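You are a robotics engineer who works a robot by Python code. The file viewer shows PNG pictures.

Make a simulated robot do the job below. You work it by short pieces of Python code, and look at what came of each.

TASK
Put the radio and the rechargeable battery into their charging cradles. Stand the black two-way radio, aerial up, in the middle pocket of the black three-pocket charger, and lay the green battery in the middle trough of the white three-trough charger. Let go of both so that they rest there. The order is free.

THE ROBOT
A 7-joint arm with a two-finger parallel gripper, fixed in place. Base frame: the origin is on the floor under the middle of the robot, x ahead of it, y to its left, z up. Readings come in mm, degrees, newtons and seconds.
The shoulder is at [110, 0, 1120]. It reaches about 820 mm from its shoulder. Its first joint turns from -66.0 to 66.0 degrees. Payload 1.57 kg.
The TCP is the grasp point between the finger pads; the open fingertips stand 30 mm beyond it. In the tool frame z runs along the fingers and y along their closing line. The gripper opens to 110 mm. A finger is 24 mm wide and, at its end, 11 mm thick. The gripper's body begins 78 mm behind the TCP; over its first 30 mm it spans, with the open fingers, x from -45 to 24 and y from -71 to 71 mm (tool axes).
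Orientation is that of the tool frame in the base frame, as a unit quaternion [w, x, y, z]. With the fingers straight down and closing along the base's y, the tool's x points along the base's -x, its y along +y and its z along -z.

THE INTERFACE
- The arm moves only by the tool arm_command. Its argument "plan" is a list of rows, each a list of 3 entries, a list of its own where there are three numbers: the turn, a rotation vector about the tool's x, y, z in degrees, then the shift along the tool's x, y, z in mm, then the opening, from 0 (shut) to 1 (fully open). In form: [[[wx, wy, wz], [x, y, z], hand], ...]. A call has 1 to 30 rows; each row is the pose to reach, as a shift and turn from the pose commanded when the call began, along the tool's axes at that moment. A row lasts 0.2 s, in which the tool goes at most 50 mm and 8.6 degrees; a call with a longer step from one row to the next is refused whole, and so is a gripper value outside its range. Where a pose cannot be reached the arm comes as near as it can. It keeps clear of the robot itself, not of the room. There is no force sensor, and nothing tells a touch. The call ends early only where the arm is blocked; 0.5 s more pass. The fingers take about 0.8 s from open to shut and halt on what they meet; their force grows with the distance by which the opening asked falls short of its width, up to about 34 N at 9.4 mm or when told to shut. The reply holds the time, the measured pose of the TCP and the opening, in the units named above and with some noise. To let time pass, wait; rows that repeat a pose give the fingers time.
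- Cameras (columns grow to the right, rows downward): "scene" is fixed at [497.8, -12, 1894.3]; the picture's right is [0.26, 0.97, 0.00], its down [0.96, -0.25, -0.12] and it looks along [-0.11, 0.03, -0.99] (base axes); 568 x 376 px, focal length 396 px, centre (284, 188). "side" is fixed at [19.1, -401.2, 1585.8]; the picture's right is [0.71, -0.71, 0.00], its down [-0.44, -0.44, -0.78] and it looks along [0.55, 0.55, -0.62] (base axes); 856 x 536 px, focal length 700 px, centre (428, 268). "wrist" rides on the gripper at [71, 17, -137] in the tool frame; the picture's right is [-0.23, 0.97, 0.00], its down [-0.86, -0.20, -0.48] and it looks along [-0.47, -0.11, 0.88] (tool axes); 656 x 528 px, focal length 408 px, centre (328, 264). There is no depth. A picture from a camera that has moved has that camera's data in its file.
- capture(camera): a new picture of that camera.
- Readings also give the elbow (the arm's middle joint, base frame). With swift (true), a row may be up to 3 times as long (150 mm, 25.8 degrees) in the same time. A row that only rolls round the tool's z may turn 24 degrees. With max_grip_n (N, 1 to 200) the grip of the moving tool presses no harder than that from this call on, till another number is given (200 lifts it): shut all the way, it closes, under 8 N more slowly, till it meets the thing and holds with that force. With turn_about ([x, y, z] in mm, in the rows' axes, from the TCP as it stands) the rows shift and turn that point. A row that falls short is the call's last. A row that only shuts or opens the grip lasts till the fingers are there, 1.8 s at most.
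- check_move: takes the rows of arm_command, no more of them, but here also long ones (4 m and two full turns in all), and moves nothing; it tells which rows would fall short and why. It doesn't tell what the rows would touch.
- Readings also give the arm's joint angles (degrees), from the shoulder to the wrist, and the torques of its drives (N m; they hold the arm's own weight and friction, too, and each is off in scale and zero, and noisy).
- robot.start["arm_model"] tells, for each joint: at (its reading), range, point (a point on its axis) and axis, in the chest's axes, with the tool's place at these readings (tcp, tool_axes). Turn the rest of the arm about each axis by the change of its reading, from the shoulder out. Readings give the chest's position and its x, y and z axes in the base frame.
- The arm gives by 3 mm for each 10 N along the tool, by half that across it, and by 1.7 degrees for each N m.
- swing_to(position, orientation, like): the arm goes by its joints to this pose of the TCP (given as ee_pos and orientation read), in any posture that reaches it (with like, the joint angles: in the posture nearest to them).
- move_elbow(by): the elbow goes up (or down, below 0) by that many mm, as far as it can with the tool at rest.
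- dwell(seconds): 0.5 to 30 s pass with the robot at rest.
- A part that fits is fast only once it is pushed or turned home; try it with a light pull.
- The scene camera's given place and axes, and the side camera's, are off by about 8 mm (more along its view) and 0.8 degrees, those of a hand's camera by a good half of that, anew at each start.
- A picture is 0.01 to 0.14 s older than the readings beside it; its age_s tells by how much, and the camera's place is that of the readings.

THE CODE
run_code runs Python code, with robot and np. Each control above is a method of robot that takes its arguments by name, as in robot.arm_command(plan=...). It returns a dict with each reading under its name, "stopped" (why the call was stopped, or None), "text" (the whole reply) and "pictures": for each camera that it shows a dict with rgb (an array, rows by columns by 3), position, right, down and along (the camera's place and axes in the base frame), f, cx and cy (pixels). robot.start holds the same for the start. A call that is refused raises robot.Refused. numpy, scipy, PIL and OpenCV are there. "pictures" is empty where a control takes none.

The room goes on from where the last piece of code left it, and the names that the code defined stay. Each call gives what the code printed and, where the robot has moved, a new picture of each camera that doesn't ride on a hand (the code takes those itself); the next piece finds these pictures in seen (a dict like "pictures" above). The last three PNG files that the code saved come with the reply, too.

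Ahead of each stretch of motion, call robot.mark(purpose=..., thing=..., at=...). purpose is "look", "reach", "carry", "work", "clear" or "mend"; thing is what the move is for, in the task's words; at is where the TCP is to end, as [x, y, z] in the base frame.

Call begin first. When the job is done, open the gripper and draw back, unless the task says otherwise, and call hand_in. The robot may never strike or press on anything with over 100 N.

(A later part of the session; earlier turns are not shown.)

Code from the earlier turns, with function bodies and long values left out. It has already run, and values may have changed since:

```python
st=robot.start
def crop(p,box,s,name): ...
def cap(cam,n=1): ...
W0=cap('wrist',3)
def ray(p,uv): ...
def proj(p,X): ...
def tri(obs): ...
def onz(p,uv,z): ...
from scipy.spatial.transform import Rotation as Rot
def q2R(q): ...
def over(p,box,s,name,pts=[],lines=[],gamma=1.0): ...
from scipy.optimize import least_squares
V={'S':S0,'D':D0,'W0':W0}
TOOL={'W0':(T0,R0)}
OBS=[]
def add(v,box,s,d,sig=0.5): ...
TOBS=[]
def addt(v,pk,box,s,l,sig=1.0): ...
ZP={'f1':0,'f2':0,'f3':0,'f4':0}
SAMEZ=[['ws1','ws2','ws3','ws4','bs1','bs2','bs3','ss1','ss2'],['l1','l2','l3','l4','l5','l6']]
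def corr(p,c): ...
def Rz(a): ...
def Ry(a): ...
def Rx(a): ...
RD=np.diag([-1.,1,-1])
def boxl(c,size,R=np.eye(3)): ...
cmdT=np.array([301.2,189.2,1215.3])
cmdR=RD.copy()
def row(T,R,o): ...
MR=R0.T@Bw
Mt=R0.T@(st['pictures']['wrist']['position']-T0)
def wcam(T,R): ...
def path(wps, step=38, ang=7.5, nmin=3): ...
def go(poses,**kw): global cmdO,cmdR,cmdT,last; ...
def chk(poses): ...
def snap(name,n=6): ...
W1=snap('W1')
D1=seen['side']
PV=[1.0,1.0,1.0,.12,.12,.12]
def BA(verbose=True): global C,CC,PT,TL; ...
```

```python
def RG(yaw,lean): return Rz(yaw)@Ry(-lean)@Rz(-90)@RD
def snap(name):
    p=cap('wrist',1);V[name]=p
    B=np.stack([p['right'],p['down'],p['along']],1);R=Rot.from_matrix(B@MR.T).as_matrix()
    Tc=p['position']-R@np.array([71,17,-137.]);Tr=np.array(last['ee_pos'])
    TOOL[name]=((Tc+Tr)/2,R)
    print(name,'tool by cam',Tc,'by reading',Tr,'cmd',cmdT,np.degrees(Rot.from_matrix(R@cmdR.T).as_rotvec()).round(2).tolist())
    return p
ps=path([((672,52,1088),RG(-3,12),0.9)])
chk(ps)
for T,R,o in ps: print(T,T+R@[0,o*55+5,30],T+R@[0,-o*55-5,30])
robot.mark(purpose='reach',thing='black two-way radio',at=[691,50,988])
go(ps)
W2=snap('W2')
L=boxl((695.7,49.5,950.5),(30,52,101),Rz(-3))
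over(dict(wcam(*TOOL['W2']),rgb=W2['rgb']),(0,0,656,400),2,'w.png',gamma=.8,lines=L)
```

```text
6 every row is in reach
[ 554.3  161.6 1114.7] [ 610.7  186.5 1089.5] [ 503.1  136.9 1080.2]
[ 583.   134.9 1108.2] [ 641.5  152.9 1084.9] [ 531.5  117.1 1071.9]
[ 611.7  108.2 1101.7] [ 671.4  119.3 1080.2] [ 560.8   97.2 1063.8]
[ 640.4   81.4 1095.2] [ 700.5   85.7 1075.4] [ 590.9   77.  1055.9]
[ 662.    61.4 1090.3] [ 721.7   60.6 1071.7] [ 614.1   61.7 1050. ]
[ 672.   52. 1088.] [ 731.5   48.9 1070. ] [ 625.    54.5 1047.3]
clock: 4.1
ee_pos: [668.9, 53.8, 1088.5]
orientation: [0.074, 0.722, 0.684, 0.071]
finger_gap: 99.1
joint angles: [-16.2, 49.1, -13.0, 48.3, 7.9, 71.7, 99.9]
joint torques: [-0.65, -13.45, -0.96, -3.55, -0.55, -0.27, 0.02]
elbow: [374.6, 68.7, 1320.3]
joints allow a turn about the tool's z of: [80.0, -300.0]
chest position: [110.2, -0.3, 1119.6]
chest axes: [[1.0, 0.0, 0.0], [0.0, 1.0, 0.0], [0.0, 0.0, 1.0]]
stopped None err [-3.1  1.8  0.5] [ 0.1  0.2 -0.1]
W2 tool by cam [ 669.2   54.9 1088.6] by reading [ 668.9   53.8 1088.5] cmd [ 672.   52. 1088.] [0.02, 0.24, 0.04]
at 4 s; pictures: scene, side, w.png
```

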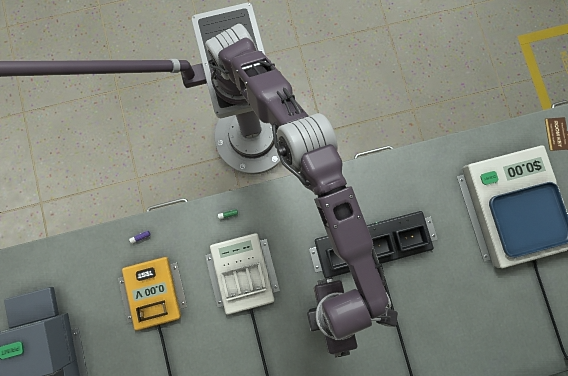

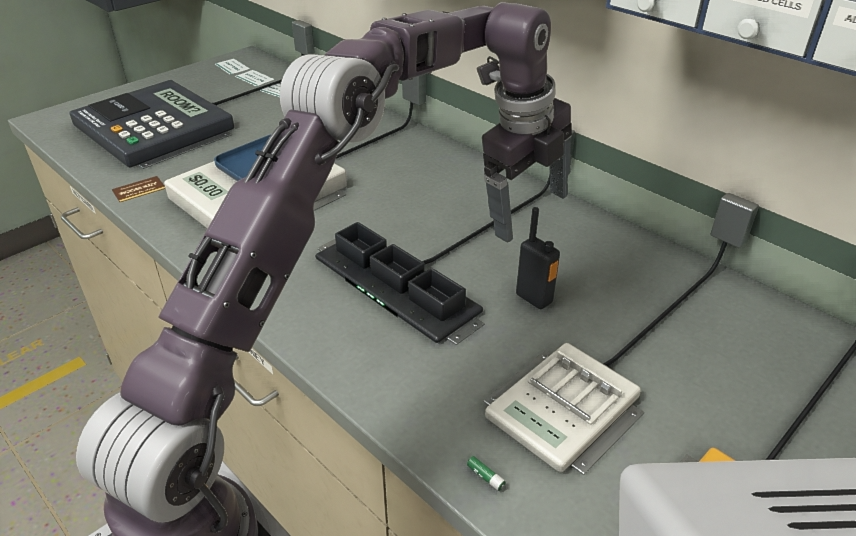

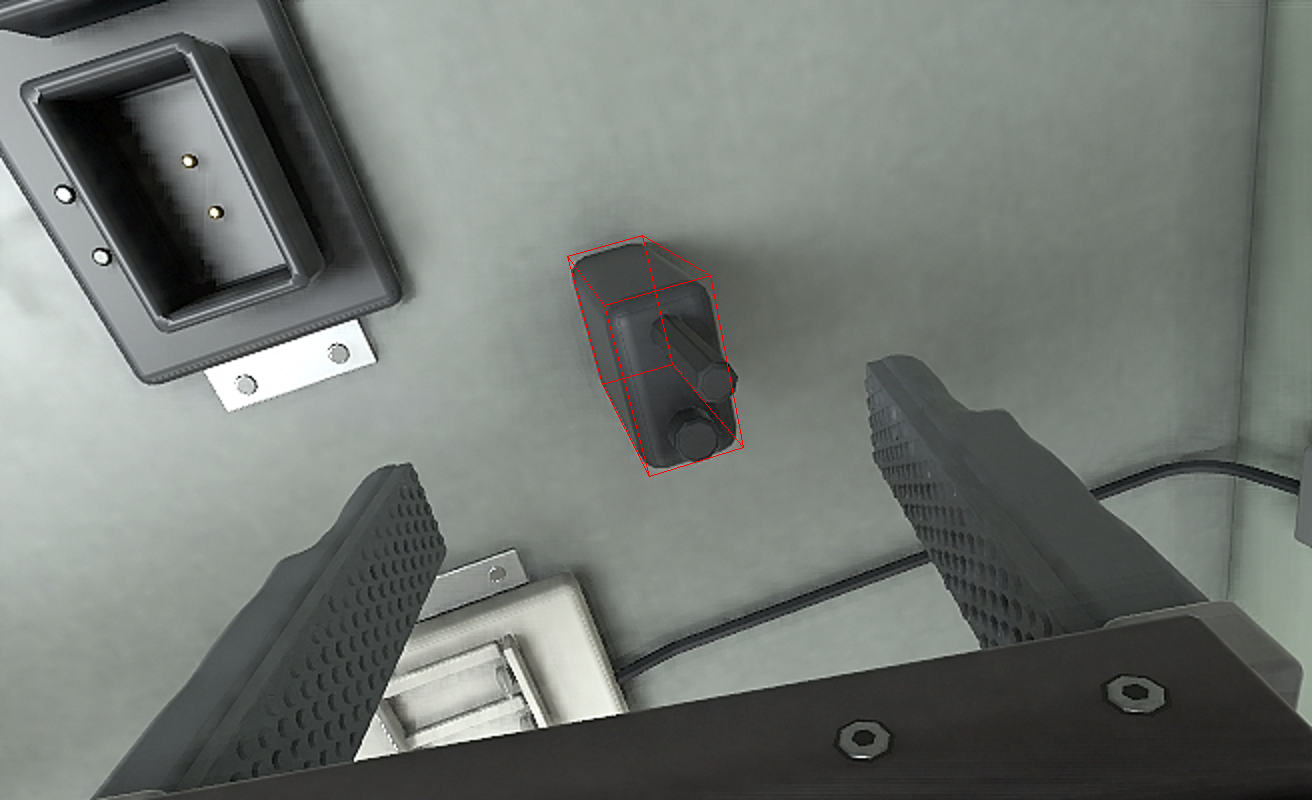

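```python
D2=seen['side'];S2=seen['scene']
over(W2,(10,60,210,220),6,'a.png',gamma=.9)
over(dict(wcam(*TOOL['W2']),rgb=W2['rgb']),(270,105,390,250),8,'b.png',gamma=.55)
over(W2,(170,265,330,385),8,'c.png',gamma=1.3)
```

```text
at 4 s; pictures: a.png, b.png, c.png
```

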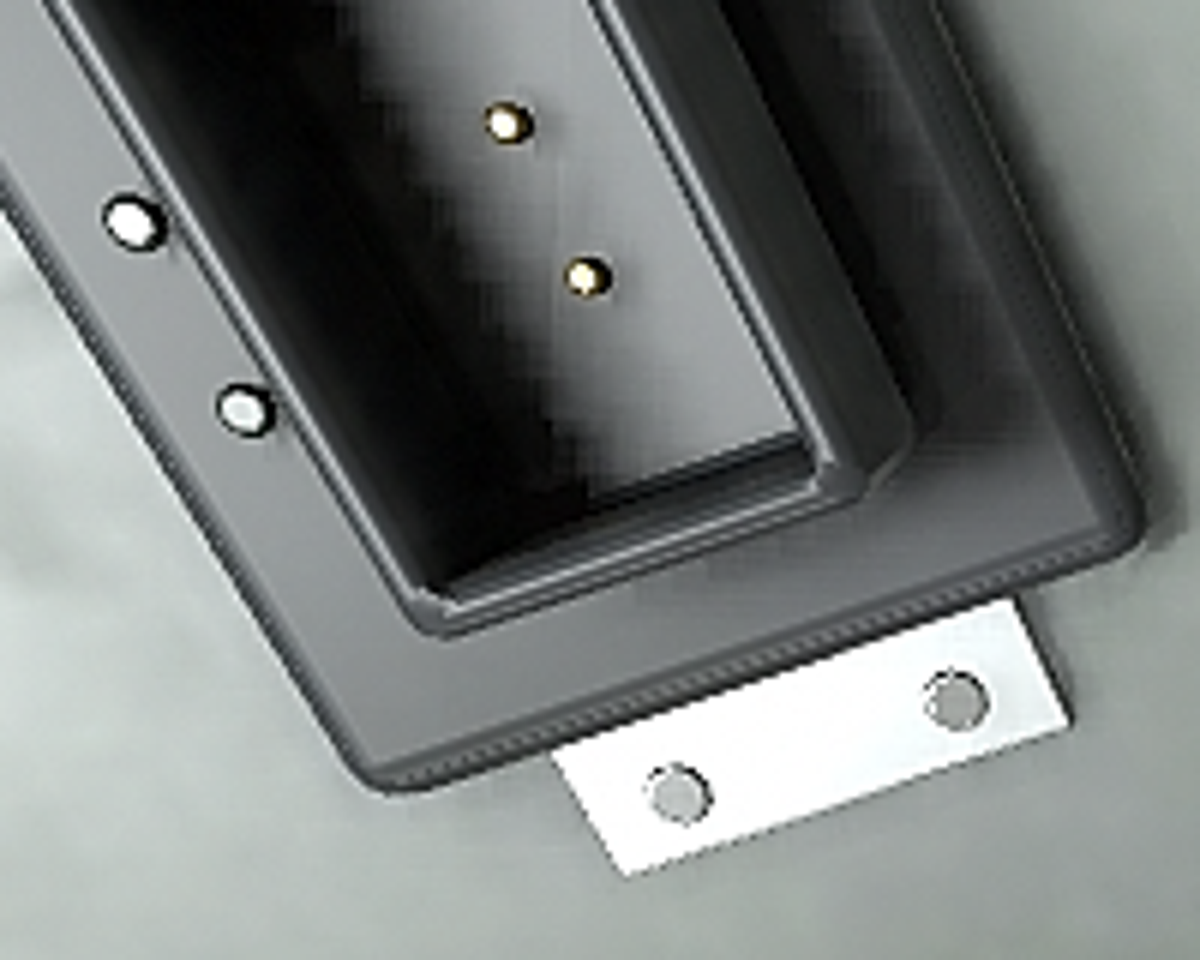

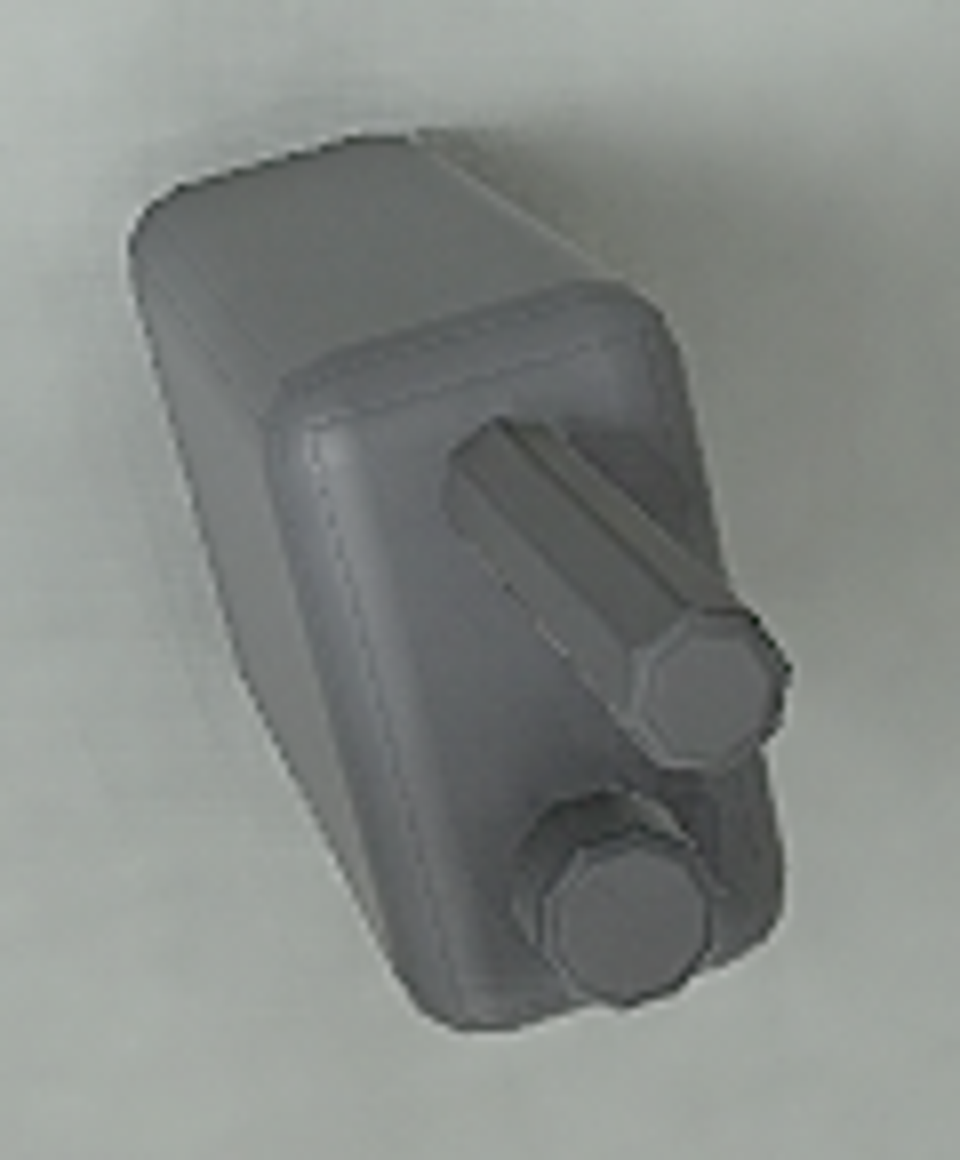

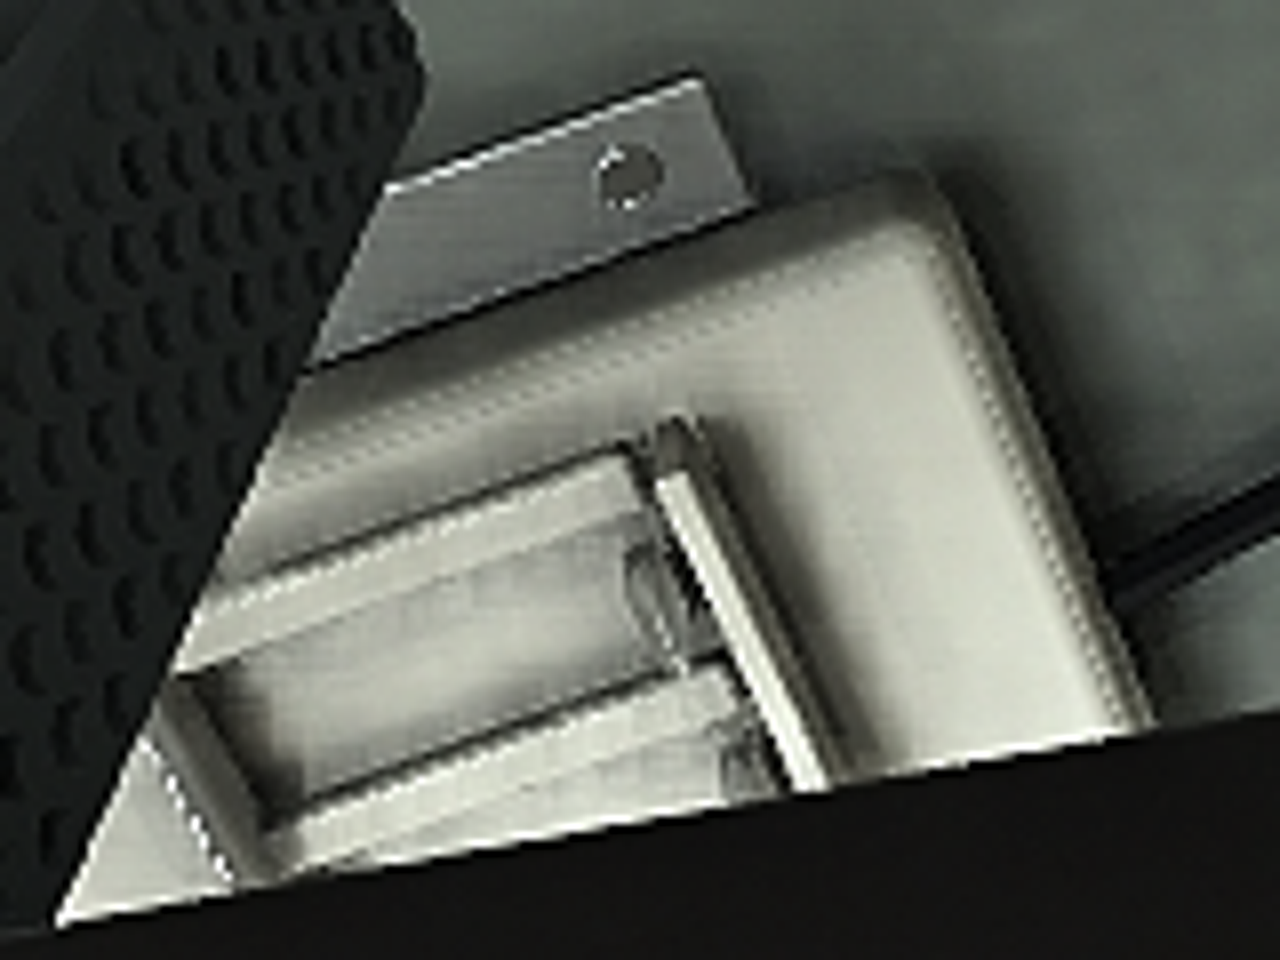

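```python
add('W2',(10,60),6,{'l2':(134,223),'l1':(245,410),'pin2':(509,122),'pin1':(587,276),'bs1':(679,793),'bs2':(956,699)},.4)
add('W2',(270,105),8,{'aer':(708,688),'knob':(627,922)},.4)
add('W2',(170,265),8,{'ws4':(628,178)},.4)
BA(('aer','knob','pin','ws','bs','l','bat'))
d=PT['aer']-PT['knob'];print('yaw',np.degrees(np.arctan2(-d[0],d[1])))
print([onz(C['W2'],(270+u/8,105+v/8),1001) for u,v in [(318,470),(455,990),(330,420),(600,340)]])
g=dict(T=(691.0,49.8,988),R=RG(-3,3.2))
ps=path([((688,50,1035),RG(-3,7.5),0.65),(g['T'],g['R'],0.45)],step=28)
chk(ps)
for T,R,o in ps: print(T,o,T+R@[0,o*55,30],T+R@[0,-o*55,30],np.linalg.norm(T-237*R[:,2]-[110,0,1120]).round())
```

```text
cost 24.17810183595115 n 138
[[ 7.61 -4.7  11.97  0.22  0.8  -0.28]
 [ 0.5   0.94 -2.83  0.34  0.14 -0.24]
 [ 3.72 -0.23  2.2   0.   -0.13 -0.15]]
[[2.63 2.79 2.68 0.17 0.17 0.19]
 [3.04 2.65 2.94 0.17 0.18 0.15]
 [0.69 0.72 0.89 0.17 0.16 0.18]]
[[ 0.08 -0.05  0.39  0.   -0.04  0.05]
 [ 0.14 -0.    0.07 -0.01  0.02 -0.04]
 [-0.12 -0.09 -0.38  0.05  0.01 -0.01]]
aer [ 696.2   64.5 1054.8] [1.  1.  1.5] [('S', 0.1), ('D', 0.1), ('W2', 0.0)]
bat [ 409.4 -109.2  907.2] [1.2 1.3 1.8] [('S', 0.2), ('D', 0.1), ('W0', 0.1)]
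bs1 [552.8  70.4 902.7] [0.8 0.9 1.6] [('S', 0.2), ('D', 0.7), ('W0', 0.2), ('W1', 0.2), ('W2', 0.1)]
bs2 [588.8  70.1 902.8] [0.9 0.9 1.6] [('S', 0.1), ('D', 0.2), ('W0', 0.6), ('W1', 0.4), ('W2', 0.2)]
bs3 [552.4 368.7 902.7] [1.5 1.7 1.7] [('S', 0.2), ('D', 0.2)]
knob [ 694.4   34.7 1011.8] [1.  1.  1.6] [('S', 0.1), ('D', 0.9), ('W2', 0.2)]
l1 [535.1 125.2 912.8] [0.8 0.8 1.5] [('W0', 0.4), ('S', 0.1), ('D', 0.4), ('W1', 0.1), ('W2', 0.1)]
l2 [535.3 145.  913.1] [0.9 0.9 1.5] [('W0', 0.5), ('S', 0.4), ('D', 0.6), ('W1', 0.3), ('W2', 0.0)]
l3 [535.4 209.9 913. ] [0.9 0.9 1.5] [('W0', 0.3), ('S', 0.0), ('D', 0.5), ('W1', 0.2)]
l4 [535.4 229.7 912.8] [1.  1.  1.5] [('W0', 0.3), ('S', 0.2), ('D', 0.4), ('W1', 0.2)]
l5 [535.4 294.6 913. ] [1.2 1.2 1.5] [('W0', 0.3), ('S', 0.3), ('D', 0.5)]
l6 [535.1 313.7 912.8] [1.3 1.3 1.5] [('W0', 0.3), ('S', 0.3), ('D', 0.1)]
led3 [ 526.6 -114.2  920.8] [1.3 1.3 1.7] [('S', 0.2), ('D', 0.1)]
led4 [ 526.4 -104.   920.8] [1.3 1.3 1.7] [('S', 0.1), ('D', 0.0)]
led6 [526.2 -73.7 920.7] [1.  1.2 1.7] [('W1', 0.2), ('S', 0.1), ('D', 0.3)]
pin1 [575.9 127.1 915.7] [0.9 0.9 1.6] [('W1', 0.1), ('S', 0.1), ('W2', 0.1)]
pin2 [576.  143.  915.7] [0.9 0.9 1.5] [('W1', 0.3), ('S', 0.2), ('W2', 0.2)]
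pin3 [576.  211.7 915.7] [1.  1.  1.6] [('W1', 0.1), ('S', 0.4)]
pin4 [576.3 227.7 915.7] [1.  1.  1.6] [('W1', 0.1), ('S', 0.4)]
ws1 [ 501.8 -178.   902.8] [1.4 1.4 1.7] [('S', 0.0), ('D', 0.0)]
ws2 [ 608.7 -179.1  902.7] [1.5 1.5 1.7] [('S', 0.2), ('D', 0.1)]
ws3 [502.5 -39.  902.8] [1.  1.1 1.6] [('S', 0.5), ('D', 0.7), ('W1', 0.2)]
ws4 [608.3 -39.5 902.9] [1.  1.1 1.7] [('S', 0.4), ('D', 0.8), ('W1', 0.2), ('W2', 0.5)]
[('W0', [0.2, -1.4]), ('W0', [1.1, 1.3]), ('W0', [-1.2, -1.7]), ('W0', [0.4, 2.3]), ('D', [-0.2, -0.3]), ('D', [-0.0, -0.0]), ('S', [0.9, -0.3]), ('D', [-0.6, 0.2]), ('D', [0.0, 0.3])]
yaw -3.4290677221268195
[array([ 683.9,   69.4, 1001. ]), array([ 682.1,   29.6, 1001. ]), array([ 685.7,   72.3, 1001. ]), array([ 705.1,   71.5, 1001. ])]
4 every row is in reach
[ 680.4   50.9 1066.8] 0.7969182069764436 [ 728.9   48.4 1045.1] [ 642.7   52.9 1029.5] 561.0
[ 687.9   50.  1035.9] 0.6541481982594173 [ 727.5   47.9 1010.9] [ 656.2   51.7 1001.4] 569.0
[ 690.6   49.8 1004.2] 0.5167053176877782 [721.3  48.2 976.6] [664.7  51.2 972. ] 576.0
[691.   49.8 988. ] 0.45 [717.3  48.4 959.4] [668.   51.  956.7] 580.0
at 4 s; pictures: scene, side
```

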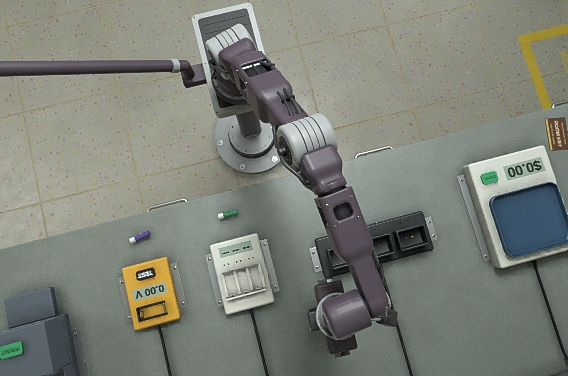

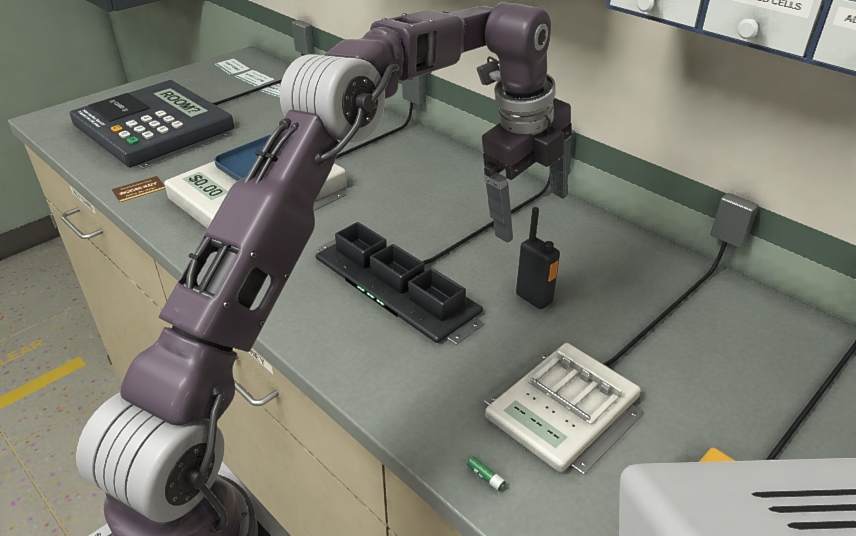

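```python
ps=path([((689,50,1035),RG(-3,7.5),0.72),((691.5,49.6,988),RG(-3,3.3),0.54)],step=24)
chk(ps)
go(ps)
W3=snap('W3')
L=boxl((695.2,49.8,951),(30,52,101),Rz(-3))
over(dict(wcam(*TOOL['W3']),rgb=W3['rgb']),(100,0,560,400),3,'w.png',gamma=.7,lines=L)
```

```text
5 every row is in reach
clock: 5.5
ee_pos: [691.1, 49.7, 988.7]
orientation: [0.019, 0.725, 0.688, 0.019]
finger_gap: 59.5
joint angles: [-10.8, 69.9, -6.1, 23.3, 5.2, 83.8, 101.5]
joint torques: [0.08, -14.41, -0.23, -3.64, -0.47, -0.07, -0.02]
elbow: [430.0, 60.7, 1211.8]
joints allow a turn about the tool's z of: [70.0, -290.0]
chest position: [110.2, -0.3, 1119.6]
chest axes: [[1.0, 0.0, 0.0], [0.0, 1.0, 0.0], [0.0, 0.0, 1.0]]
stopped None err [-0.4  0.1  0.7] [0.1 0.2 0. ]
W3 tool by cam [691.5  51.6 988.6] by reading [691.1  49.7 988.7] cmd [691.5  49.6 988. ] [0.03, 0.17, 0.09]
at 6 s; pictures: scene, side, w.png
```

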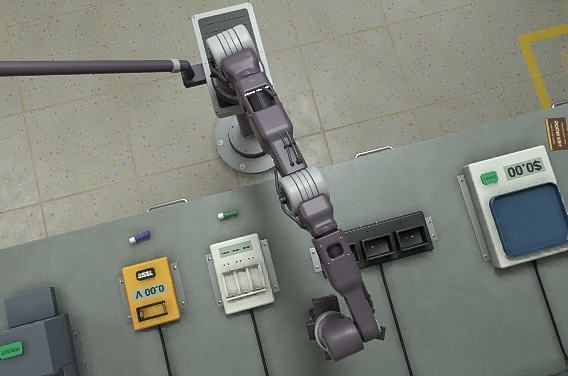

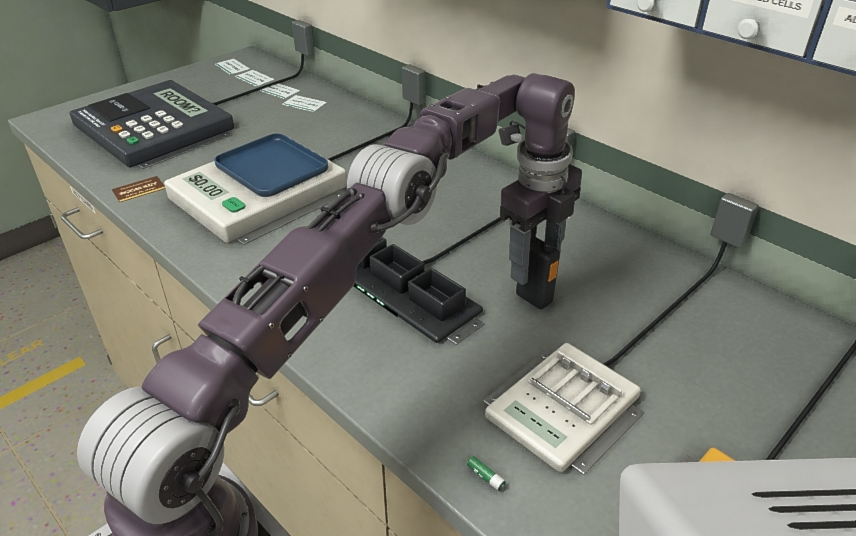

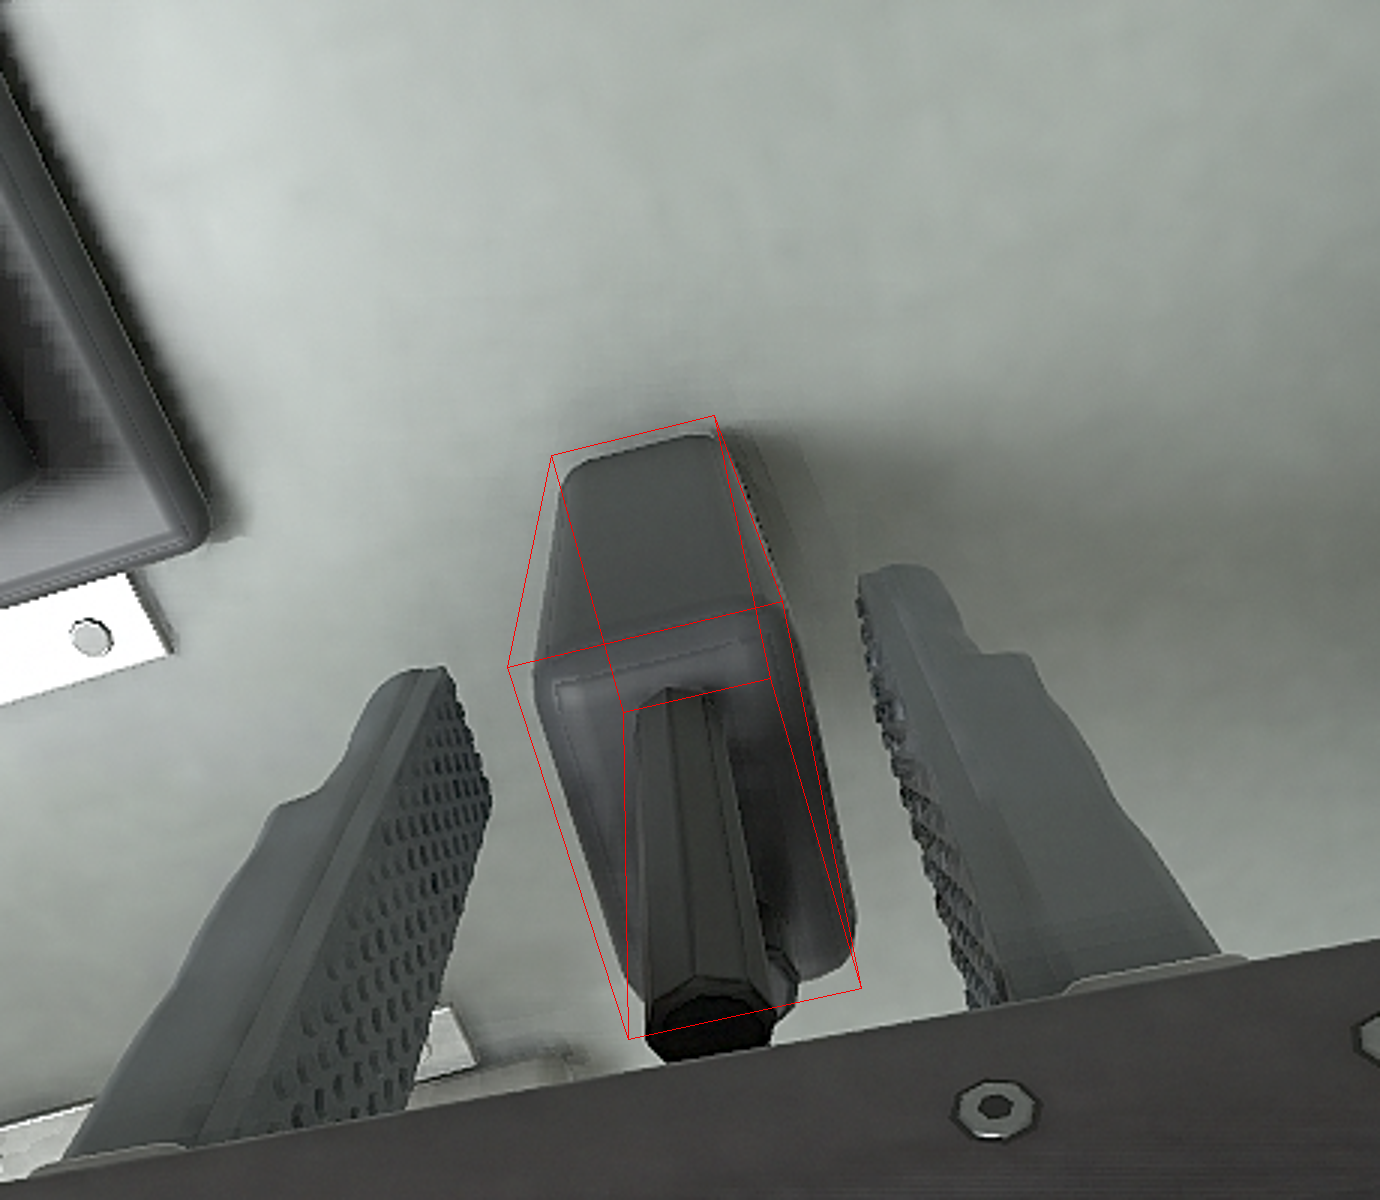

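```python
go([(cmdT,cmdR,0.0)],max_grip_n=25)
W4=snap('W4')
Tg,Rg=TOOL['W4']
# radio box in tool frame
def rbox(T,R,c=(0,0,37.5),size=(52,30,101)): return boxl(T+R@np.array(c),size,R)
over(dict(wcam(Tg,Rg),rgb=W4['rgb']),(100,0,560,400),3,'w.png',gamma=.7,lines=rbox(Tg,Rg))
```

```text
clock: 7.4
ee_pos: [690.8, 49.6, 988.9]
orientation: [0.018, 0.725, 0.688, 0.019]
finger_gap: 31.8
joint angles: [-10.7, 69.9, -6.0, 22.9, 5.1, 84.2, 101.5]
joint torques: [-0.26, -14.47, -0.59, -3.42, -0.47, -0.04, 0.0]
elbow: [430.0, 60.7, 1211.8]
joints allow a turn about the tool's z of: [70.0, -290.0]
chest position: [110.2, -0.3, 1119.6]
chest axes: [[1.0, 0.0, 0.0], [0.0, 1.0, 0.0], [0.0, 0.0, 1.0]]
stopped None err [-0.7  0.   0.9] [0.2 0.3 0. ]
W4 tool by cam [690.9  51.3 989.1] by reading [690.8  49.6 988.9] cmd [691.5  49.6 988. ] [0.12, 0.24, 0.04]
at 7 s; pictures: scene, side, w.png
```

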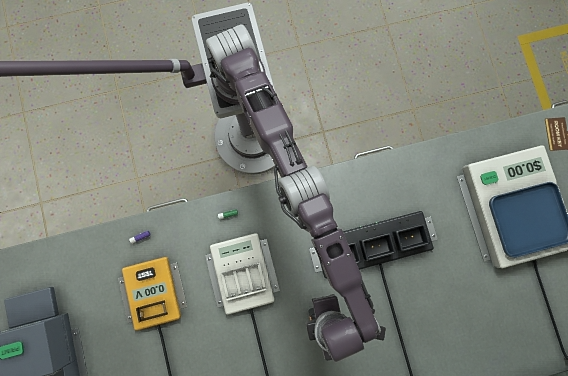

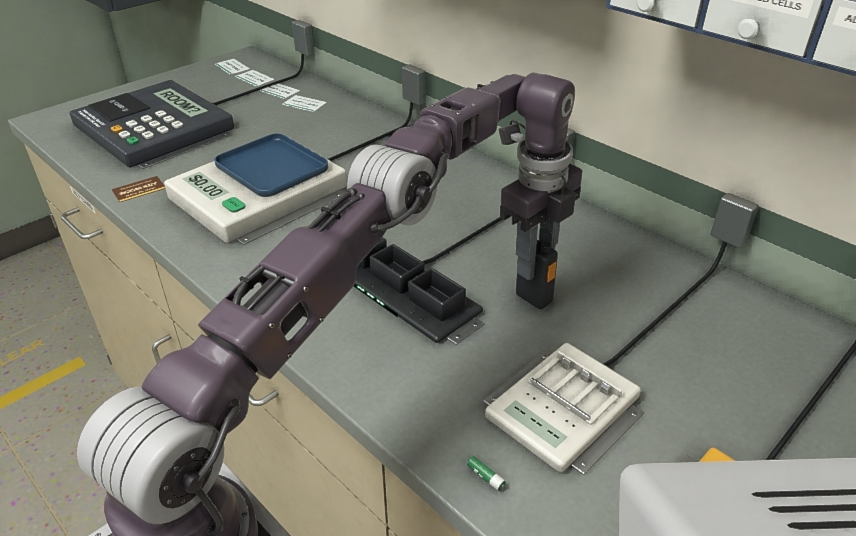

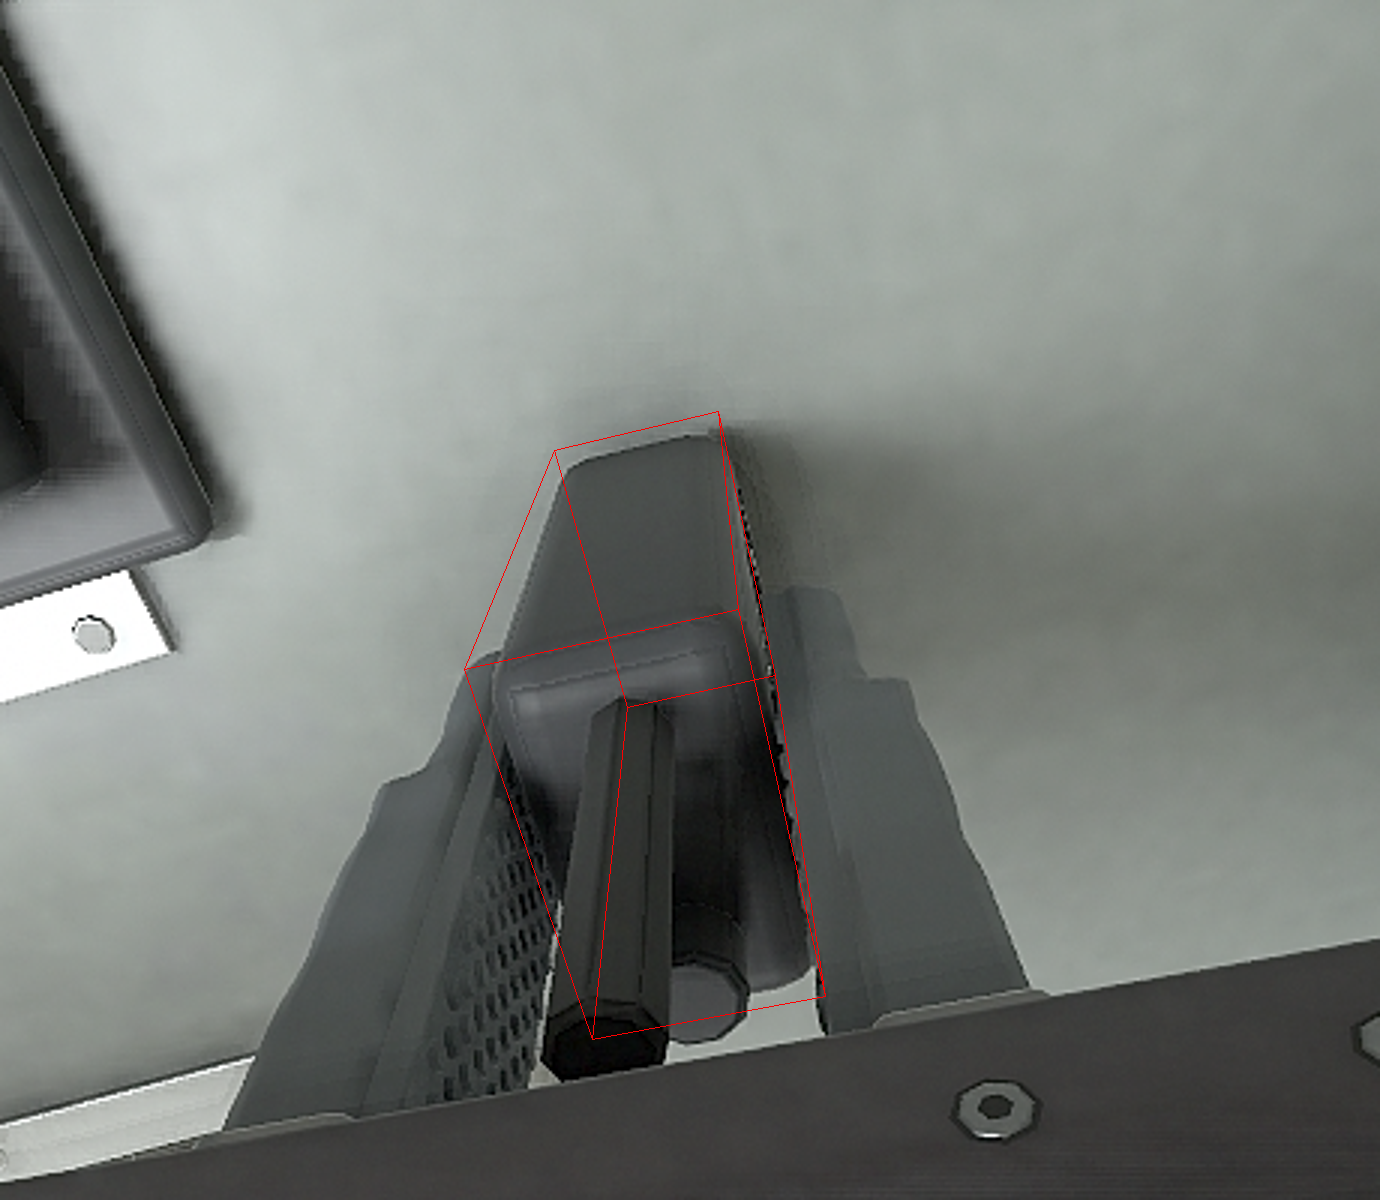

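```python
ps=path([((684,54,1018),RG(-3,5),0),((640,125,1068),RG(-2,3),0),((590,203,1066),RG(-.3,0.5),0),((576,220,1048),RG(0,0),0)],step=30)
chk(ps)
for T,R,o in ps: print(T,T+R@[0,0,88.5],np.linalg.norm(T-237*R[:,2]-[110,0,1120]).round())
robot.mark(purpose='carry',thing='black two-way radio',at=[576,220,1003])
go(ps)
W5=snap('W5')
T5,R5=TOOL['W5']
PK=boxl((576,219.7,930),(38.3,59.5,30))
over(dict(wcam(T5,R5),rgb=W5['rgb']),(180,40,480,340),4,'w.png',gamma=.6,lines=PK)
```

```text
10 every row is in reach
[ 688.4   50.8 1003.3] [695.2  50.5 915.1] 575.0
[ 679.9   58.  1026.8] [687.6  57.7 938.7] 571.0
[ 667.8   76.5 1047.1] [674.7  76.2 958.8] 569.0
[ 653.6  101.8 1062.4] [659.3 101.6 974.1] 567.0
[ 639.   126.6 1068. ] [643.5 126.5 979.6] 563.0
[ 623.7  151.5 1067.8] [627.  151.4 979.4] 558.0
[ 607.5  177.4 1067.3] [609.5 177.4 978.8] 555.0
[ 591.8  200.6 1066.2] [592.7 200.6 977.7] 551.0
[ 580.9  214.4 1056.4] [581.2 214.4 967.9] 545.0
[ 576.  220. 1048.] [576.  220.  959.5] 541.0
clock: 9.8
ee_pos: [574.1, 219.7, 1049.5]
orientation: [0.0, 0.707, 0.707, 0.0]
finger_gap: 31.8
joint angles: [-35.2, 49.7, -11.5, 54.6, 8.9, 76.3, 115.7]
joint torques: [-0.05, -14.27, -0.65, -3.65, -0.44, -0.12, -0.07]
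elbow: [340.4, 154.4, 1318.5]
joints allow a turn about the tool's z of: [70.0, -320.0]
chest position: [110.2, -0.3, 1119.6]
chest axes: [[1.0, 0.0, 0.0], [0.0, 1.0, 0.0], [0.0, 0.0, 1.0]]
stopped None err [-1.9 -0.3  1.5] [ 0. -0. -0.]
W5 tool by cam [ 573.9  220.5 1050. ] by reading [ 574.1  219.7 1049.5] cmd [ 576.  220. 1048.] [-0.13, -0.07, 0.05]
at 10 s; pictures: scene, side, w.png
```

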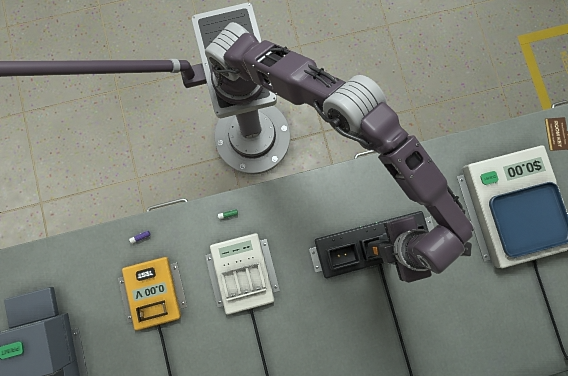

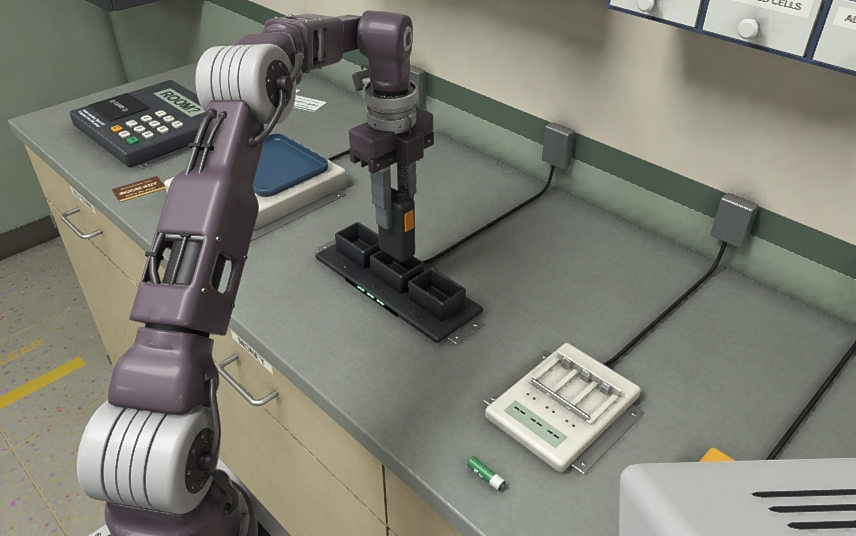

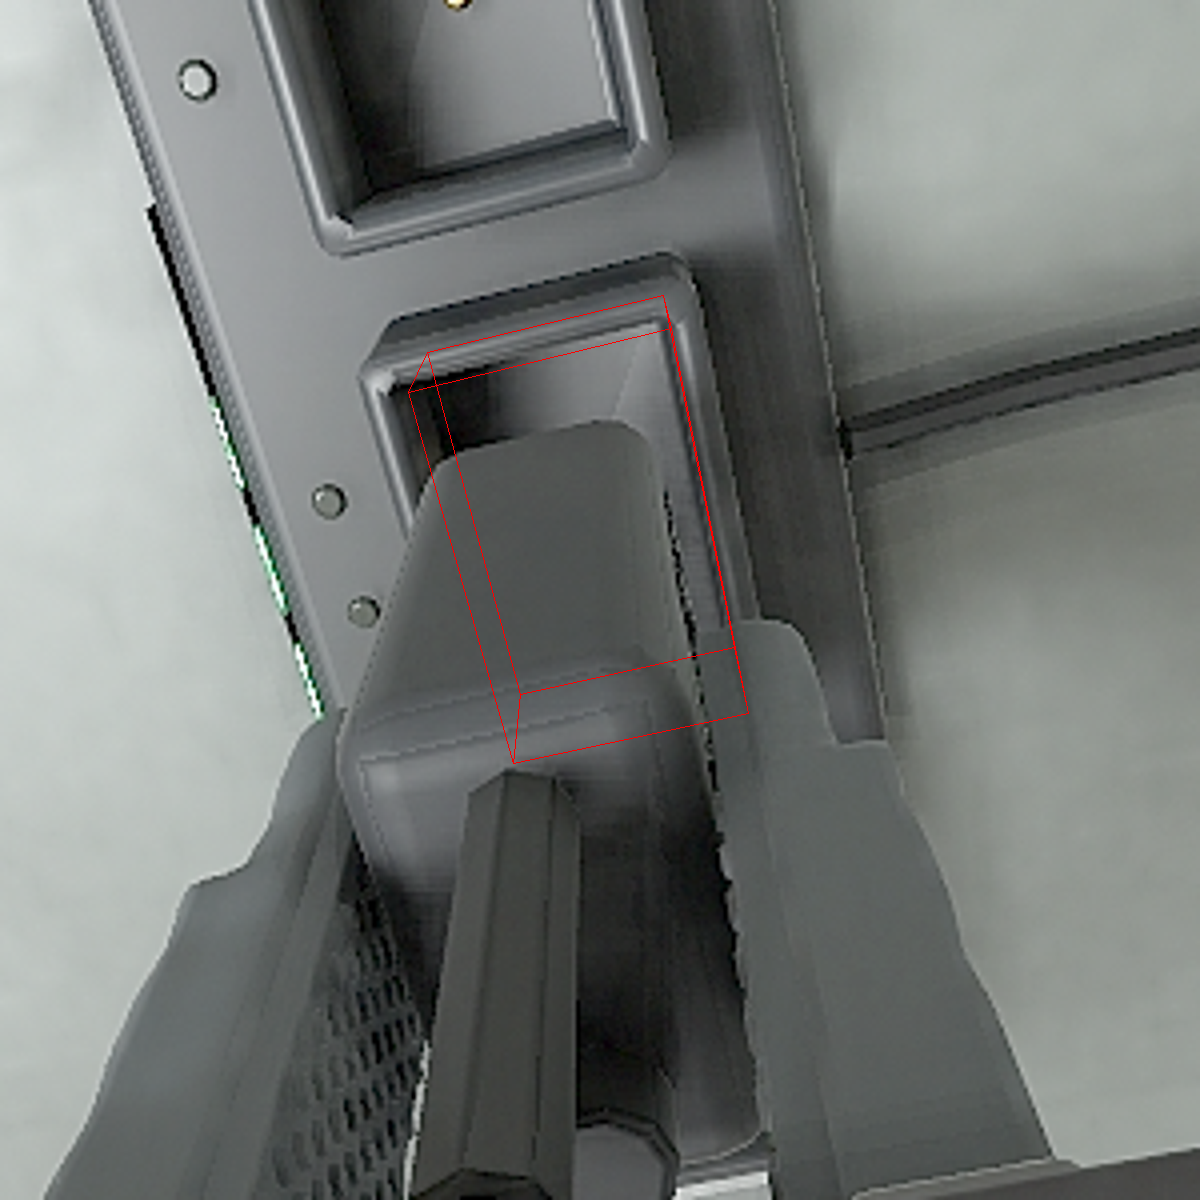

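```python
D5=seen['side'];S5=seen['scene']
add('W5',(180,40),4,{'l5':(197,79),'l4':(329,501),'l3':(363,611)},.4)
BA(('l','pin'))
c=C['W5'];T5,R5=TL['W5'];print(T5)
f=lambda u,v,z:onz(c,(180+u/4,40+v/4),z)
print('rim inner corners',f(390,388,945),f(660,322,945))
zb=T5[2]-88.5+4
print('radio bottom edge',f(470,445,zb),f(600,419,zb),'left',f(432,480,zb),'right',f(652,460,zb))
over(dict(C['D'],rgb=D5['rgb']),(355,170,445,305),8,'a.png',gamma=.55,lines=rbox(T5,R5,(0,0,38),(52,31,101))+PK)
over(dict(C['D'],rgb=D5['rgb']),(355,170,445,305),8,'b.png',gamma=.55)
```

```text
cost 24.88595474010112 n 144
[[ 7.92 -4.59 12.07  0.24  0.78 -0.32]
 [ 0.99  0.74 -2.64  0.32  0.09 -0.24]
 [ 3.72 -0.18  2.12  0.03 -0.12 -0.19]]
[[2.57 2.73 2.66 0.17 0.16 0.18]
 [3.02 2.64 2.91 0.17 0.18 0.15]
 [0.67 0.7  0.88 0.16 0.15 0.18]]
[[-0.06 -0.06  0.4   0.   -0.03  0.05]
 [-0.2   0.04  0.09 -0.01  0.03 -0.03]
 [-0.44  0.05 -0.43  0.05  0.03 -0.01]
 [-0.   -0.   -0.   -0.    0.    0.  ]
 [ 0.    0.    0.    0.    0.    0.  ]
 [ 0.88 -0.18  0.01 -0.01 -0.03  0.  ]]
l1 [534.7 125.3 912.9] [0.8 0.8 1.4] [('W0', 0.4), ('S', 0.1), ('D', 0.4), ('W1', 0.1), ('W2', 0.1)]
l2 [534.9 145.2 913.2] [0.8 0.8 1.4] [('W0', 0.5), ('S', 0.4), ('D', 0.6), ('W1', 0.3), ('W2', 0.0)]
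l3 [534.8 210.1 913.1] [0.8 0.8 1.4] [('W0', 0.3), ('S', 0.1), ('D', 0.5), ('W1', 0.2), ('W5', 0.1)]
l4 [534.8 229.8 912.9] [0.8 0.8 1.4] [('W0', 0.3), ('S', 0.3), ('D', 0.4), ('W1', 0.2), ('W5', 0.0)]
l5 [534.8 294.6 913.1] [1.  1.  1.4] [('W0', 0.2), ('S', 0.3), ('D', 0.6), ('W5', 0.0)]
l6 [534.6 313.8 913. ] [1.2 1.1 1.4] [('W0', 0.3), ('S', 0.3), ('D', 0.1)]
led3 [ 526.4 -114.   920.9] [1.3 1.3 1.6] [('S', 0.2), ('D', 0.1)]
led4 [ 526.2 -103.9  920.8] [1.2 1.3 1.6] [('S', 0.1), ('D', 0.0)]
led6 [525.9 -73.6 920.8] [1.  1.2 1.6] [('W1', 0.2), ('S', 0.1), ('D', 0.3)]
pin1 [575.5 127.3 915.7] [0.8 0.8 1.5] [('W1', 0.1), ('S', 0.1), ('W2', 0.1)]
pin2 [575.6 143.1 915.8] [0.8 0.8 1.5] [('W1', 0.3), ('S', 0.2), ('W2', 0.2)]
pin3 [575.5 211.8 915.8] [0.9 0.8 1.5] [('W1', 0.1), ('S', 0.4)]
pin4 [575.7 227.9 915.8] [0.9 0.8 1.5] [('W1', 0.1), ('S', 0.4)]
[('W0', [0.3, -1.4]), ('W0', [1.1, 1.2]), ('W0', [-1.2, -1.5]), ('W0', [0.3, 2.5]), ('D', [-0.1, -0.3]), ('D', [0.0, -0.0]), ('S', [0.9, -0.2]), ('D', [-0.6, 0.3]), ('D', [0.1, 0.3])]
[ 574.9  219.9 1049.8]
rim inner corners [555.3 250.5 945. ] [594.7 250.6 945. ]
radio bottom edge [566.9 244.4 965.3] [584.4 243.8 965.3] left [560.7 241.1 965.3] right [590.  237.  965.3]
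at 10 s; pictures: a.png, b.png
```

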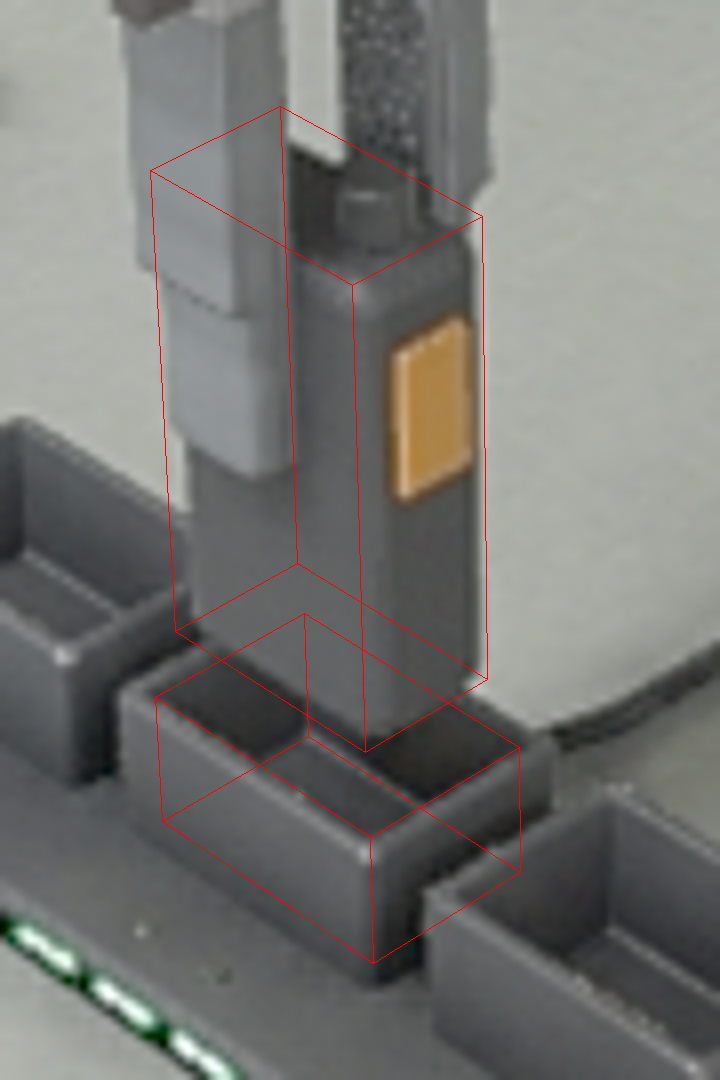

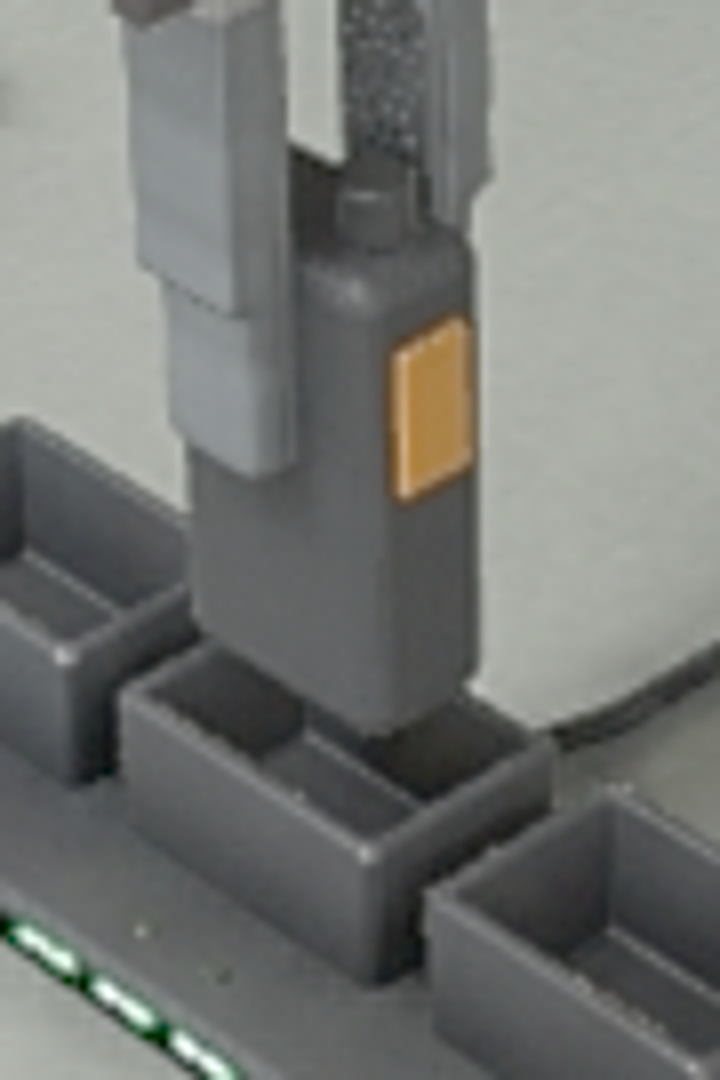

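```python
R=RG(0,0)
ps=[((576,220.5,z),R,0) for z in (1040,1028,1017,1009,1004,1001)]
go(ps)
W6=snap('W6')
over(W6,(180,40,480,340),4,'w.png',gamma=.6)
D6=cap('side');over(D6,(340,170,460,320),7,'a.png',gamma=.6)
```

```text
clock: 11.2
ee_pos: [576.3, 220.5, 1003.5]
orientation: [0.0, 0.707, 0.707, 0.001]
finger_gap: 31.8
joint angles: [-35.6, 52.1, -11.9, 60.2, 10.1, 68.4, 114.6]
joint torques: [-0.11, -9.31, -0.47, -1.26, -0.21, -0.18, -0.02]
elbow: [341.3, 159.7, 1307.9]
joints allow a turn about the tool's z of: [70.0, -330.0]
chest position: [110.1, -0.3, 1119.6]
chest axes: [[1.0, 0.0, 0.0001], [0.0, 1.0, 0.0], [-0.0001, 0.0, 1.0]]
stopped None err [0.3 0.  2.5] [ 0.1 -0.1 -0. ]
W6 tool by cam [ 574.   221.5 1004.3] by reading [ 576.3  220.5 1003.5] cmd [ 576.   220.5 1001. ] [0.01, -0.11, -0.01]
at 11 s; pictures: scene, side, w.png, a.png
```

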